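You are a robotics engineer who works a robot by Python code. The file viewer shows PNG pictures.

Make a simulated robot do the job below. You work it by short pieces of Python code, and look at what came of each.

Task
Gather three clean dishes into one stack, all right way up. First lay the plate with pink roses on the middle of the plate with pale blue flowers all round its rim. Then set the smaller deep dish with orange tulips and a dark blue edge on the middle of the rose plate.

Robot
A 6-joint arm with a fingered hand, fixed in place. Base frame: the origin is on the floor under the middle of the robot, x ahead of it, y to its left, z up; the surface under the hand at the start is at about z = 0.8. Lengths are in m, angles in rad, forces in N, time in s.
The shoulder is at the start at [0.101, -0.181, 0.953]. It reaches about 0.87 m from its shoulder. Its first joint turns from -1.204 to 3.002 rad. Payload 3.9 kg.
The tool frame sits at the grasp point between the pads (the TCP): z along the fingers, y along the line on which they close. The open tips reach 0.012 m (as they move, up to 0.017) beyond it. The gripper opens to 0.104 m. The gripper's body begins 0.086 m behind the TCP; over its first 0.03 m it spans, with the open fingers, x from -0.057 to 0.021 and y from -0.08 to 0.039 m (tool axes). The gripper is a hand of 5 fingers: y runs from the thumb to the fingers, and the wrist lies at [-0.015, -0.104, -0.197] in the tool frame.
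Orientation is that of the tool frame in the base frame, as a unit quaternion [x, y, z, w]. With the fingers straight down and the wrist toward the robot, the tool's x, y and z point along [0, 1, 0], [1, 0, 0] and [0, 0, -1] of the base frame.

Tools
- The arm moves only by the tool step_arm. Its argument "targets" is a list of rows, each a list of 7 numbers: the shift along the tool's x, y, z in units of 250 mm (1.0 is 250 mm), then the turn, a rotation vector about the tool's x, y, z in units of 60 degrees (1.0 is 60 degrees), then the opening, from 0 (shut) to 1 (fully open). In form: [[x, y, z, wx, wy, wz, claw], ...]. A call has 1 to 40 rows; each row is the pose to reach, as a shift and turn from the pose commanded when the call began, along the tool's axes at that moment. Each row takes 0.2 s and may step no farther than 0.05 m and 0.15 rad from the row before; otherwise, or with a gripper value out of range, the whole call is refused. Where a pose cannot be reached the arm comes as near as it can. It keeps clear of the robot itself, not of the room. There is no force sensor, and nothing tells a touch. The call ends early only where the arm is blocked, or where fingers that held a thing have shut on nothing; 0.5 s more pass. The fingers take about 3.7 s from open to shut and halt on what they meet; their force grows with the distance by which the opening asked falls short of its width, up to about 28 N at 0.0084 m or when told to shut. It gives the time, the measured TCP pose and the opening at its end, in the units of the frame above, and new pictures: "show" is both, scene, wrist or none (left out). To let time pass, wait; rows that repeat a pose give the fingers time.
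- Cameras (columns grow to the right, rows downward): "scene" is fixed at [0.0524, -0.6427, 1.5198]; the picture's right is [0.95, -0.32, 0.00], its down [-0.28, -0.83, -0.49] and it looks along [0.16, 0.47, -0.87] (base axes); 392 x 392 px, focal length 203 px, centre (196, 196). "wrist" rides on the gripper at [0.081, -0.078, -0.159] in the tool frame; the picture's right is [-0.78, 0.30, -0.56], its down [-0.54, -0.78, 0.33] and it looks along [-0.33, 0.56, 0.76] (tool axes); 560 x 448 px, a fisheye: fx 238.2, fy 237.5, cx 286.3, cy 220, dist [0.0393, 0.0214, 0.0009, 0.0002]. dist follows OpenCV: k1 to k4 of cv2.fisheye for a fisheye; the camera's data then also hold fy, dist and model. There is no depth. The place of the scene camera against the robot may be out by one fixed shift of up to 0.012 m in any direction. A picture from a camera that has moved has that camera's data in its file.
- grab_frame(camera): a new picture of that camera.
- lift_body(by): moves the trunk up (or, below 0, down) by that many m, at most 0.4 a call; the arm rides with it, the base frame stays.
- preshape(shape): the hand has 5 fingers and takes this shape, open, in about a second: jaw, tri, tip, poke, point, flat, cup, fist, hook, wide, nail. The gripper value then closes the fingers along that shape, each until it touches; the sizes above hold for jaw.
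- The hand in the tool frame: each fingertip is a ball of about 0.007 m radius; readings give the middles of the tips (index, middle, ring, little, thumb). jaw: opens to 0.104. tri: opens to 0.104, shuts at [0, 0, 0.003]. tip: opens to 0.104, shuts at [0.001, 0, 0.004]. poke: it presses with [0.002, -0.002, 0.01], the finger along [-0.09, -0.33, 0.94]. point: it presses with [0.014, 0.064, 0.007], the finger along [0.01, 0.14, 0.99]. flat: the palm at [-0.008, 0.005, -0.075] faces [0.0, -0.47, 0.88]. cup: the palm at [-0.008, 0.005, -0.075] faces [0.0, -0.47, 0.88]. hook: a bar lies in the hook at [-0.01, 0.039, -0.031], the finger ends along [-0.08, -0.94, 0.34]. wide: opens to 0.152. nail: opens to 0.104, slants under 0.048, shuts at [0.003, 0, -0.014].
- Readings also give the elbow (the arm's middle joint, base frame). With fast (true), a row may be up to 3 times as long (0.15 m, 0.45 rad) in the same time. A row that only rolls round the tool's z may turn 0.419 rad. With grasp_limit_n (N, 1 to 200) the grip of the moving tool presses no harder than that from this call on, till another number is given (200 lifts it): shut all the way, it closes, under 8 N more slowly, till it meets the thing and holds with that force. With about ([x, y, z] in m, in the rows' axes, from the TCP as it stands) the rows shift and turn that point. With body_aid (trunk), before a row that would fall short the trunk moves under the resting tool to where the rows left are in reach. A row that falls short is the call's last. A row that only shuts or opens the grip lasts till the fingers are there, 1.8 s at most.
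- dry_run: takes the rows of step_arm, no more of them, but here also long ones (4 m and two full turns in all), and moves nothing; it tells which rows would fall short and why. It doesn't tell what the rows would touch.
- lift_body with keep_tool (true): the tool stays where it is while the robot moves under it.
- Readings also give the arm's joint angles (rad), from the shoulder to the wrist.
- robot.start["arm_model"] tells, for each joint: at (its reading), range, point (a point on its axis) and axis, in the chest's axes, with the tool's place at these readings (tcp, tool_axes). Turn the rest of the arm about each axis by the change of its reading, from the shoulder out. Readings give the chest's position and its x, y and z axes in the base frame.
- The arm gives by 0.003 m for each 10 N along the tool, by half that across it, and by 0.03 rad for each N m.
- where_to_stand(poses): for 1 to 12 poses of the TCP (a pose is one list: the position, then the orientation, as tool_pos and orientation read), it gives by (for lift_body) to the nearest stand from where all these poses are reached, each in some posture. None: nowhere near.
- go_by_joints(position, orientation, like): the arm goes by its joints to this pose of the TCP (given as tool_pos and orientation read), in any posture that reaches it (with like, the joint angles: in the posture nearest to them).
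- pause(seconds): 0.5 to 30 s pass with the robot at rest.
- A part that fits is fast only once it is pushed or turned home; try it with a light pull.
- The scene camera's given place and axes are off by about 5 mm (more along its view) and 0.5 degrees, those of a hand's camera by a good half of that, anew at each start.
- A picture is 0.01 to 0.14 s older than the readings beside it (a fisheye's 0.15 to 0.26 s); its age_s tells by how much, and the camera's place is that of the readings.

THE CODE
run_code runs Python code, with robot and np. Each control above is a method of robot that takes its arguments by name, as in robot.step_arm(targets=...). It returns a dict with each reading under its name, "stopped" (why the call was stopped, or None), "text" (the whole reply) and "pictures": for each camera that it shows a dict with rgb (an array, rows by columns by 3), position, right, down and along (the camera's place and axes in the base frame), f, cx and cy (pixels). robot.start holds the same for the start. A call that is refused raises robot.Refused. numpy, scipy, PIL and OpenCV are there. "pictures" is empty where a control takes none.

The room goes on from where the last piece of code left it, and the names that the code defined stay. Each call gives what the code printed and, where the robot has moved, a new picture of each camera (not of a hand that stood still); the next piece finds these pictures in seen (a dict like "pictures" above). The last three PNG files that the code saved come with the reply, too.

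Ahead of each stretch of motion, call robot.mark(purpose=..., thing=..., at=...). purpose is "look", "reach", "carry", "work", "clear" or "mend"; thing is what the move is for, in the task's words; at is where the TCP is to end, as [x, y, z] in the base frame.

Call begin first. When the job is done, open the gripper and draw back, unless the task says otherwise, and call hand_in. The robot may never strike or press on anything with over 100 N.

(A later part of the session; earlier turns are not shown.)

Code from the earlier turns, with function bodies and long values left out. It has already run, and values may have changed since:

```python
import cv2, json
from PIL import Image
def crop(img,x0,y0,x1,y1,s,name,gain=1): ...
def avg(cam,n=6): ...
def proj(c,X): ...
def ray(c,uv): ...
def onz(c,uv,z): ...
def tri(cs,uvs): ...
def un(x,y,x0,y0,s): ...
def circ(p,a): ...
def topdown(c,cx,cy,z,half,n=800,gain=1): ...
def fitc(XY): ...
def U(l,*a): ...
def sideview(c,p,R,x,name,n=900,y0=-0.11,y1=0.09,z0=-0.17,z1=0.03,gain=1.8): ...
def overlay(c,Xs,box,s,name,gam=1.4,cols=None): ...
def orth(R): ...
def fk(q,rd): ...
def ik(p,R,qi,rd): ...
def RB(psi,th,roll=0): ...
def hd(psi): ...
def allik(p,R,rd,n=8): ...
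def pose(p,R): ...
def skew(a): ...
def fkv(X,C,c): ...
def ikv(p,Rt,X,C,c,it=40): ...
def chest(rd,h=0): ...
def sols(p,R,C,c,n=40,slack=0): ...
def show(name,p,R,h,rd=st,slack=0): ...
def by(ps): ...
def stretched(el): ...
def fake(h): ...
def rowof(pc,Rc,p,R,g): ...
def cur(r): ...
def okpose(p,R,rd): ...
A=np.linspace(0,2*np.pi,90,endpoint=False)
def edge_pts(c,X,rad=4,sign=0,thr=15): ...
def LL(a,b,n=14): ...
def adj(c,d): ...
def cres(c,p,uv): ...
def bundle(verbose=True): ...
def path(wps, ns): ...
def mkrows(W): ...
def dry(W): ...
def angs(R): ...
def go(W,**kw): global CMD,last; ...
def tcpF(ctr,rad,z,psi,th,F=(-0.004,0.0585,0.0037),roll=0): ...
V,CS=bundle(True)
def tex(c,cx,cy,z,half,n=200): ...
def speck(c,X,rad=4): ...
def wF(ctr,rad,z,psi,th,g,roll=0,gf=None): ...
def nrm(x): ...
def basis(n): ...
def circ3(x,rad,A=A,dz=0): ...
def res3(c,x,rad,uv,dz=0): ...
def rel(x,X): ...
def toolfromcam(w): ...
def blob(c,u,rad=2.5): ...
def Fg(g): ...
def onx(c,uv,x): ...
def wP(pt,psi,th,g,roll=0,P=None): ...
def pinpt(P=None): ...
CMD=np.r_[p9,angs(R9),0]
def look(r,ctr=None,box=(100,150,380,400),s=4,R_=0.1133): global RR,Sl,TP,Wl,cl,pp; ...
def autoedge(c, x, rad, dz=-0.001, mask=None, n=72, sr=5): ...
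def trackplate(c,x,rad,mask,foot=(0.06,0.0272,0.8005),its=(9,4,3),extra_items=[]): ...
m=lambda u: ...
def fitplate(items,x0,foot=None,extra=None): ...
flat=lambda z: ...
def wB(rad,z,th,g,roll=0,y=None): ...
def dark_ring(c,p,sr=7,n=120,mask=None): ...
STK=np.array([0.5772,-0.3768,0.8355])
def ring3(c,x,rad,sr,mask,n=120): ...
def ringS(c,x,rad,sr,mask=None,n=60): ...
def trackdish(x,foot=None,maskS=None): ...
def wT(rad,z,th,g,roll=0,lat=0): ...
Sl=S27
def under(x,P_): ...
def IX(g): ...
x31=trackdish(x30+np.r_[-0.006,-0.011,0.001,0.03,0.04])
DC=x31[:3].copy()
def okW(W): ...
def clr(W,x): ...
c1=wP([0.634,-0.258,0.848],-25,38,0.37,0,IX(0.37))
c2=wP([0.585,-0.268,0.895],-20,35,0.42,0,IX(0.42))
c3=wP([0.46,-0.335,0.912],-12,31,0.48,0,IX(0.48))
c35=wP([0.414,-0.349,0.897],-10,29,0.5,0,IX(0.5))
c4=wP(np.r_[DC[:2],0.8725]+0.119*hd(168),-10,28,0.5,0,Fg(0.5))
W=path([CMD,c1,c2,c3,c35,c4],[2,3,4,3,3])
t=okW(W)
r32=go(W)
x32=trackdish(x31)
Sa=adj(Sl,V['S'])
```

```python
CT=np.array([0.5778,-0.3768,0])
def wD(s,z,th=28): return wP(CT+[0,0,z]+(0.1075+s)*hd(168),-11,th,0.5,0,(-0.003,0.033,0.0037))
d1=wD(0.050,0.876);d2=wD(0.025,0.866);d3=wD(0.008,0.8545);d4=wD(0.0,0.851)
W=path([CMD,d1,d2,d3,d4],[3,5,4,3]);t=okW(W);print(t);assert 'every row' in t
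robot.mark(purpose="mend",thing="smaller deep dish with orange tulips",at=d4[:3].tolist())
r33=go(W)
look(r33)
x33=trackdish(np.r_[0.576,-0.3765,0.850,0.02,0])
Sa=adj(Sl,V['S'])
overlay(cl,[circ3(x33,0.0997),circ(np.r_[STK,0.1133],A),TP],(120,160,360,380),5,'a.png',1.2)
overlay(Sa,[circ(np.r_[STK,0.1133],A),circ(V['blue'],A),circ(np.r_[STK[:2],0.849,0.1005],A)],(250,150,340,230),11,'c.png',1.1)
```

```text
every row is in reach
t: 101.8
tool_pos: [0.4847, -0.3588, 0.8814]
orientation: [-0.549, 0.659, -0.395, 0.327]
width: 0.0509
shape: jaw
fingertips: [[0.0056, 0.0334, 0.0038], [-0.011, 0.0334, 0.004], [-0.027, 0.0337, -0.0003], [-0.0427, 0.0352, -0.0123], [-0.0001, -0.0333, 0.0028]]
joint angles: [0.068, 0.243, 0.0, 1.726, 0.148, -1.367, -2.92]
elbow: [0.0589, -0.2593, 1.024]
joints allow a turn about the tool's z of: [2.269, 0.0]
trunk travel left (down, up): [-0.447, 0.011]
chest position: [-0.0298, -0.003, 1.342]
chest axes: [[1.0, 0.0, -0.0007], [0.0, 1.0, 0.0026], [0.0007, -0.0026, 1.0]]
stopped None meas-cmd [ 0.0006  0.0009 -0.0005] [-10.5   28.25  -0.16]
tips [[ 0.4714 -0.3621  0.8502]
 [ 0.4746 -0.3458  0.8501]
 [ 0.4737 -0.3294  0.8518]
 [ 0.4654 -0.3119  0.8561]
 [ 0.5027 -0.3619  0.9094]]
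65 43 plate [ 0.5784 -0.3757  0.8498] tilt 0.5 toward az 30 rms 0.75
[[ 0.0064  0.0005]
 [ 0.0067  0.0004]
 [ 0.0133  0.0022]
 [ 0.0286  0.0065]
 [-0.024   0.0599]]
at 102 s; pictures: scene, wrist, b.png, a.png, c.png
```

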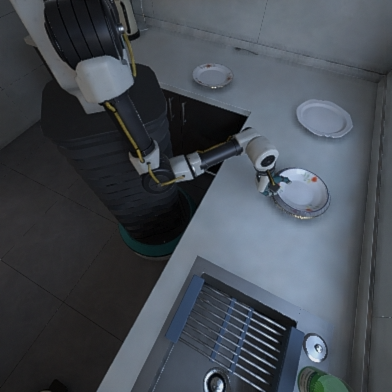

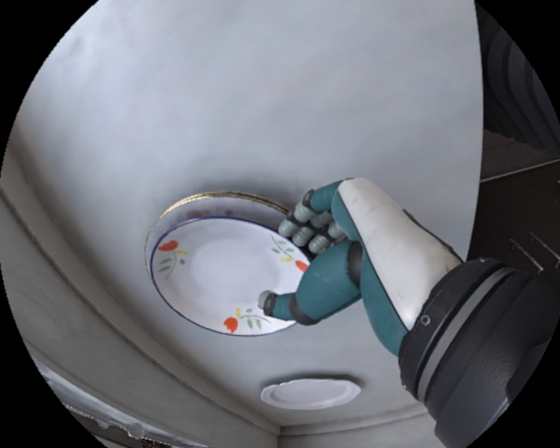

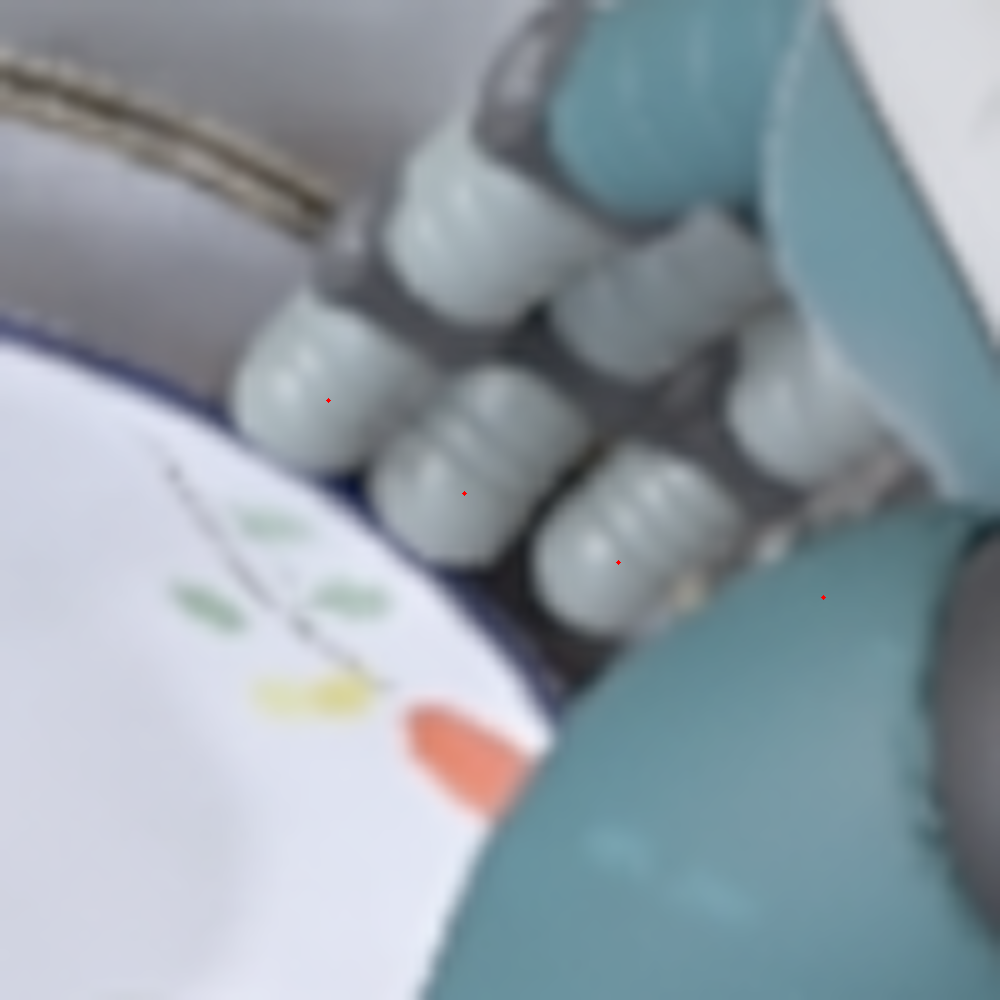

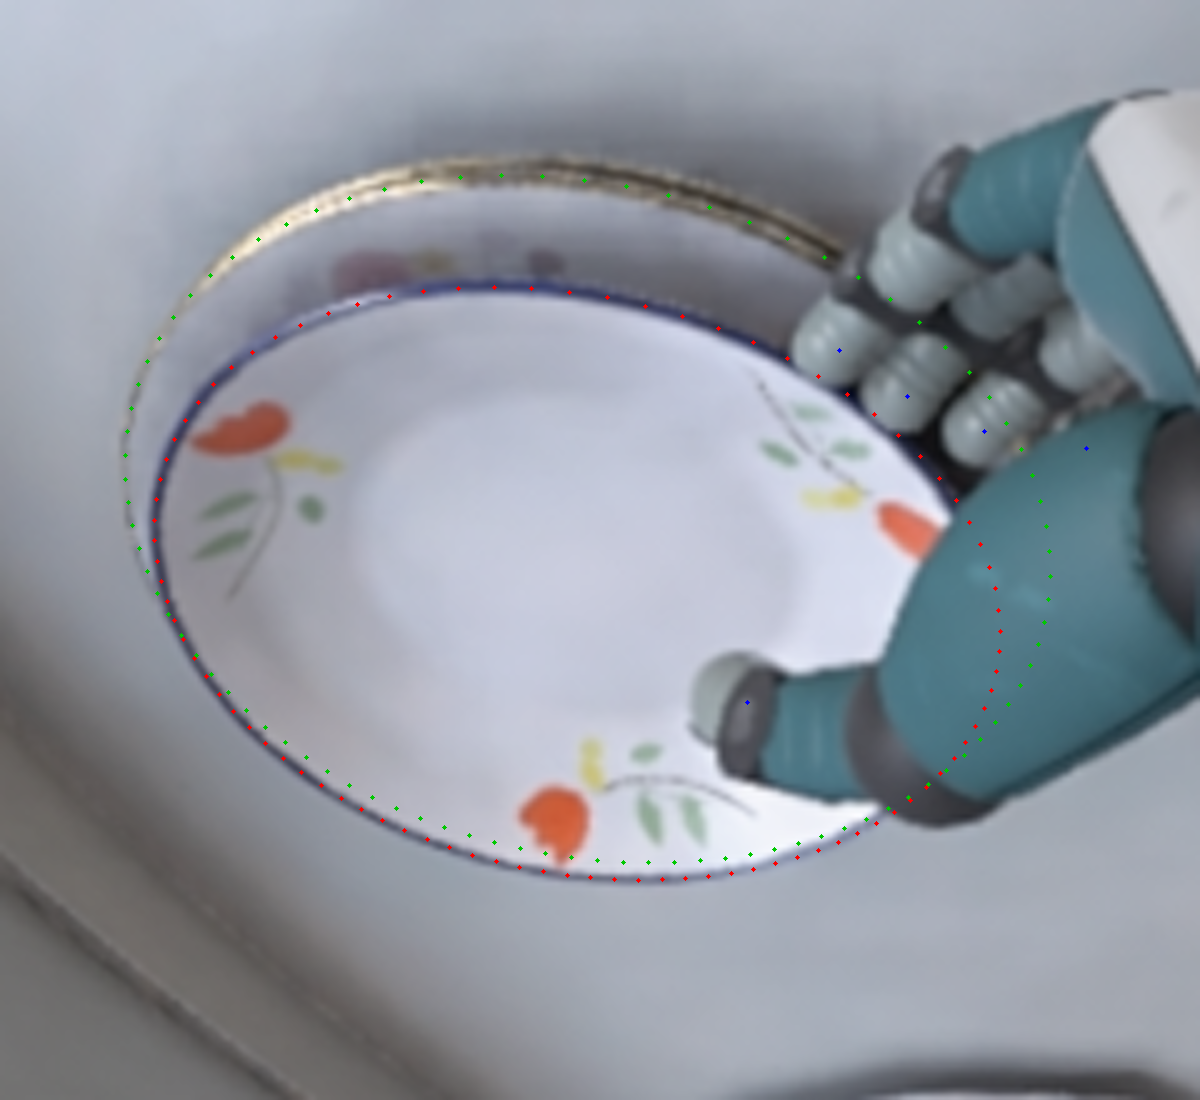

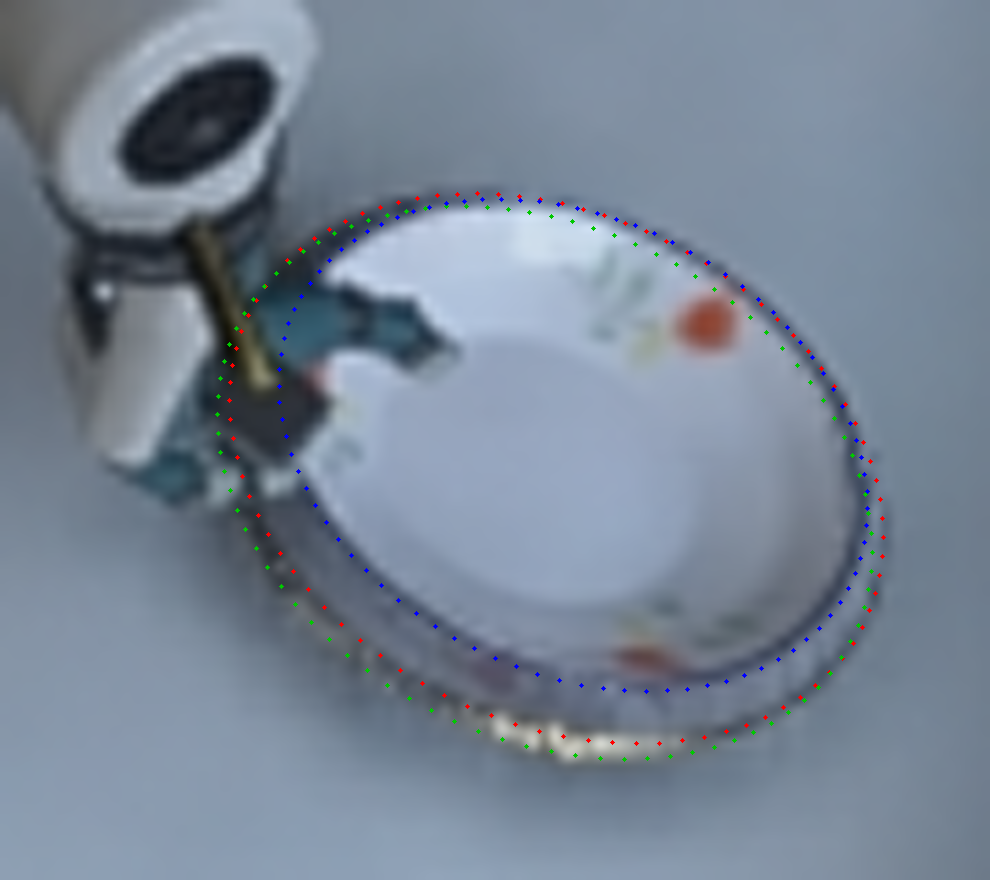

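```python
e1=CMD+[-0.016,0.003,0.006,0,0,0,0]
e2=CMD+[-0.055,0.006,0.05,-1,0,0,0.22]
e3=CMD+[-0.09,0.0,0.13,-3,0,0,0.5]
W=path([CMD,e1,e2,e3],[3,4,6]);t=okW(W);print(t);assert 'every row' in t
robot.mark(purpose="clear",thing="smaller deep dish with orange tulips",at=e3[:3].tolist())
r34=go(W)
look(r34)
x34=trackdish(x33)
Sa=adj(Sl,V['S'])
uv=proj(cl,np.array([x34[:3]]))[0].astype(int);print(uv)
overlay(cl,[],(uv[0]-75,uv[1]-65,uv[0]+85,uv[1]+55),7,'a.png',1.1)
crop(Sl['rgb'],255,150,345,230,11,'c.png',1.2)
s0=robot.start['pictures']['scene']['rgb']
Image.fromarray(cv2.resize(np.hstack([s0,Sl['rgb'].astype(np.uint8)]),None,fx=2,fy=2,interpolation=cv2.INTER_CUBIC)).save('b.png')
```

```text
every row is in reach
t: 104.8
tool_pos: [0.3931, -0.3602, 1.0127]
orientation: [-0.526, 0.675, -0.408, 0.318]
width: 0.096
shape: jaw
fingertips: [[0.0062, 0.0576, 0.0029], [-0.0114, 0.0585, 0.0036], [-0.0277, 0.0602, 0.0002], [-0.0417, 0.0541, -0.0186], [0.0002, -0.0596, 0.0023]]
joint angles: [-0.145, 0.534, 0.0, 2.339, 0.344, -1.717, -2.569]
elbow: [-0.0021, -0.3514, 1.0592]
joints allow a turn about the tool's z of: [0.349, -0.175]
trunk travel left (down, up): [-0.447, 0.011]
chest position: [-0.0303, -0.0035, 1.342]
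chest axes: [[1.0, 0.0, -0.0003], [0.0, 1.0, 0.003], [0.0003, -0.003, 1.0]]
stopped None meas-cmd [-0.001  -0.0005  0.0008] [-14.14  27.69   0.  ]
tips [[ 0.3681 -0.3603  0.9604]
 [ 0.3726 -0.3433  0.9592]
 [ 0.3729 -0.3265  0.9593]
 [ 0.3629 -0.3096  0.9734]
 [ 0.4219 -0.3677  1.0644]]
68 47 plate [ 0.5781 -0.3767  0.8485] tilt 0.6 toward az 7 rms 0.72
[[0.11   0.1094]
 [0.1076 0.1084]
 [0.1108 0.1086]
 [0.1251 0.1227]
 [0.0569 0.214 ]]
[232 266]
at 107 s; pictures: scene, wrist, a.png, c.png, b.png
```

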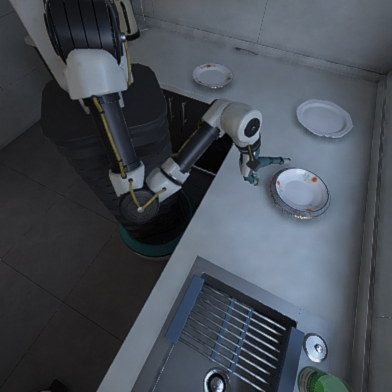

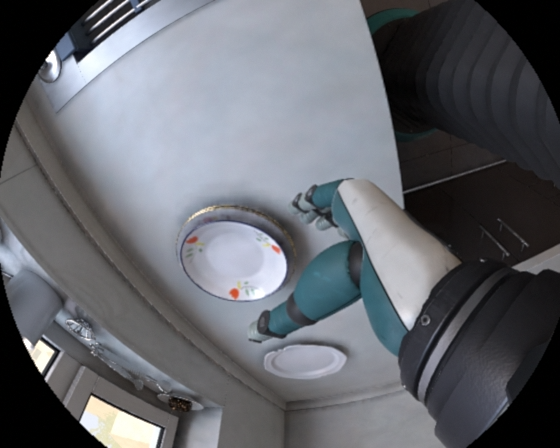

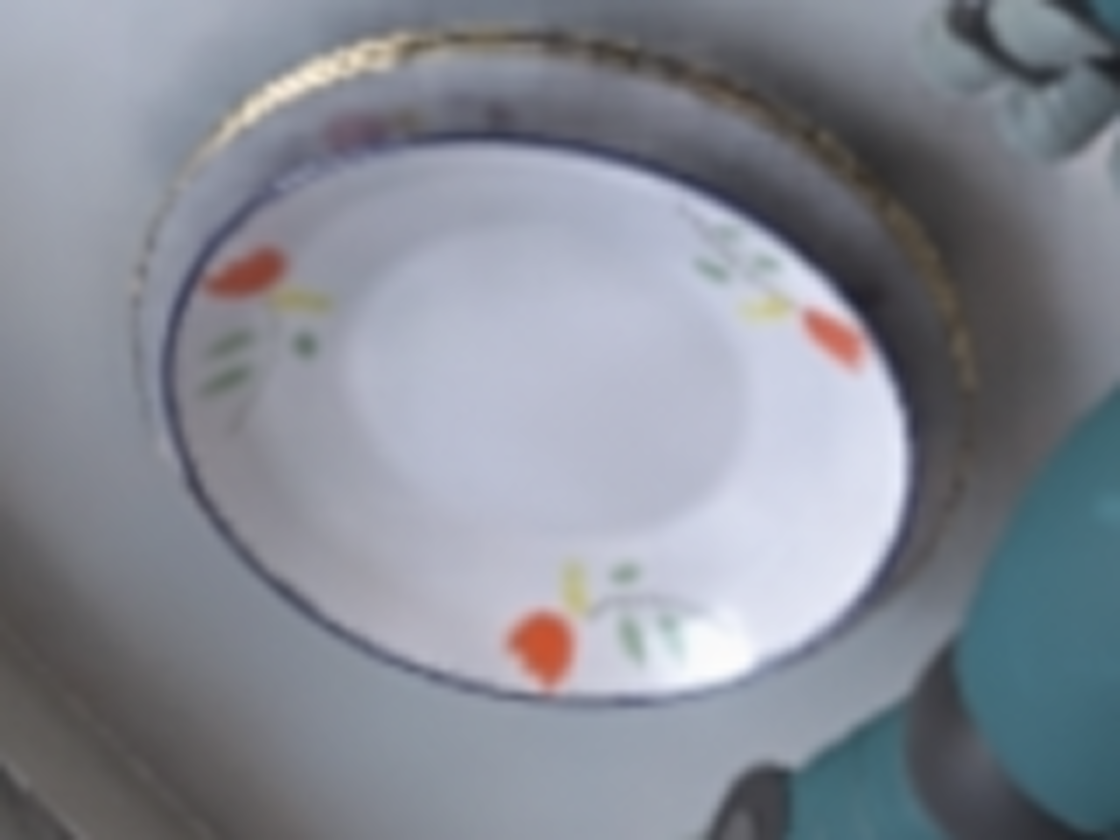

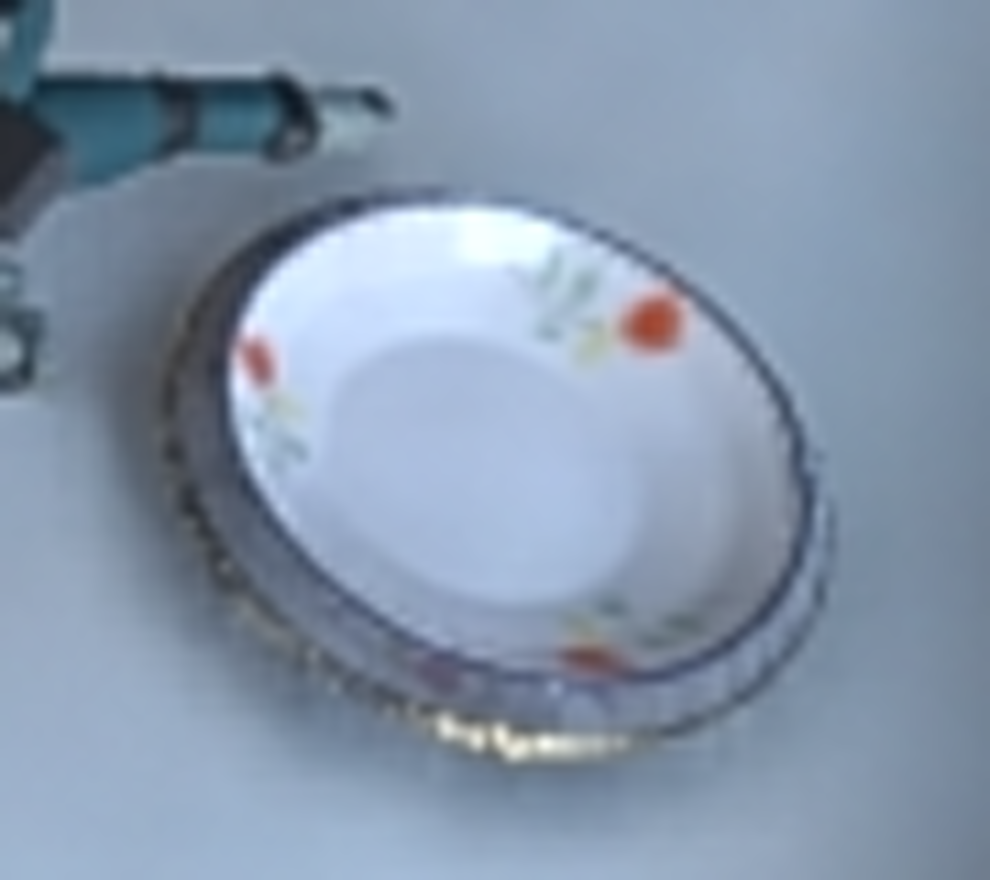

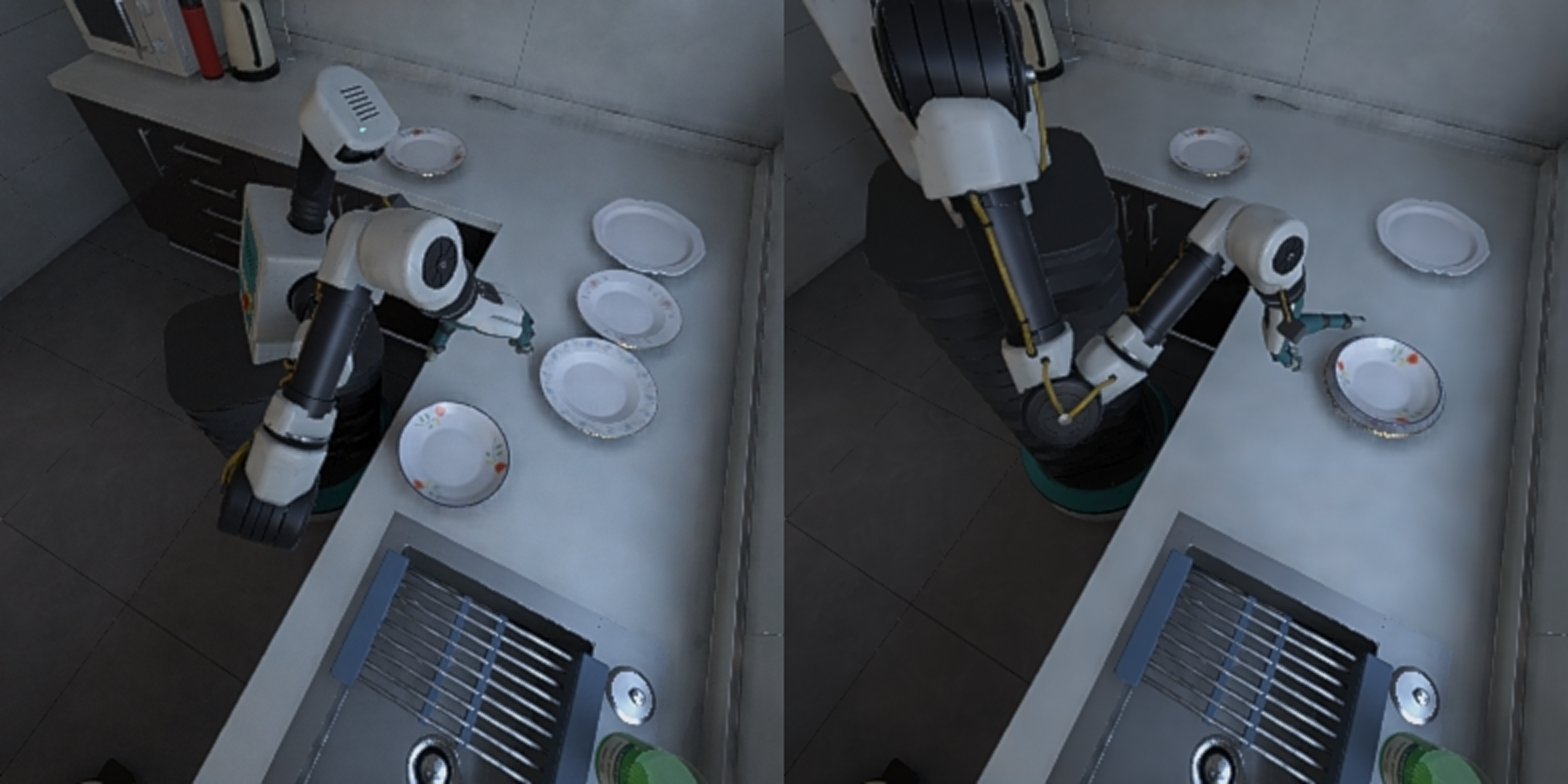

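Request:
hand_in()

```text
Handed in.
```

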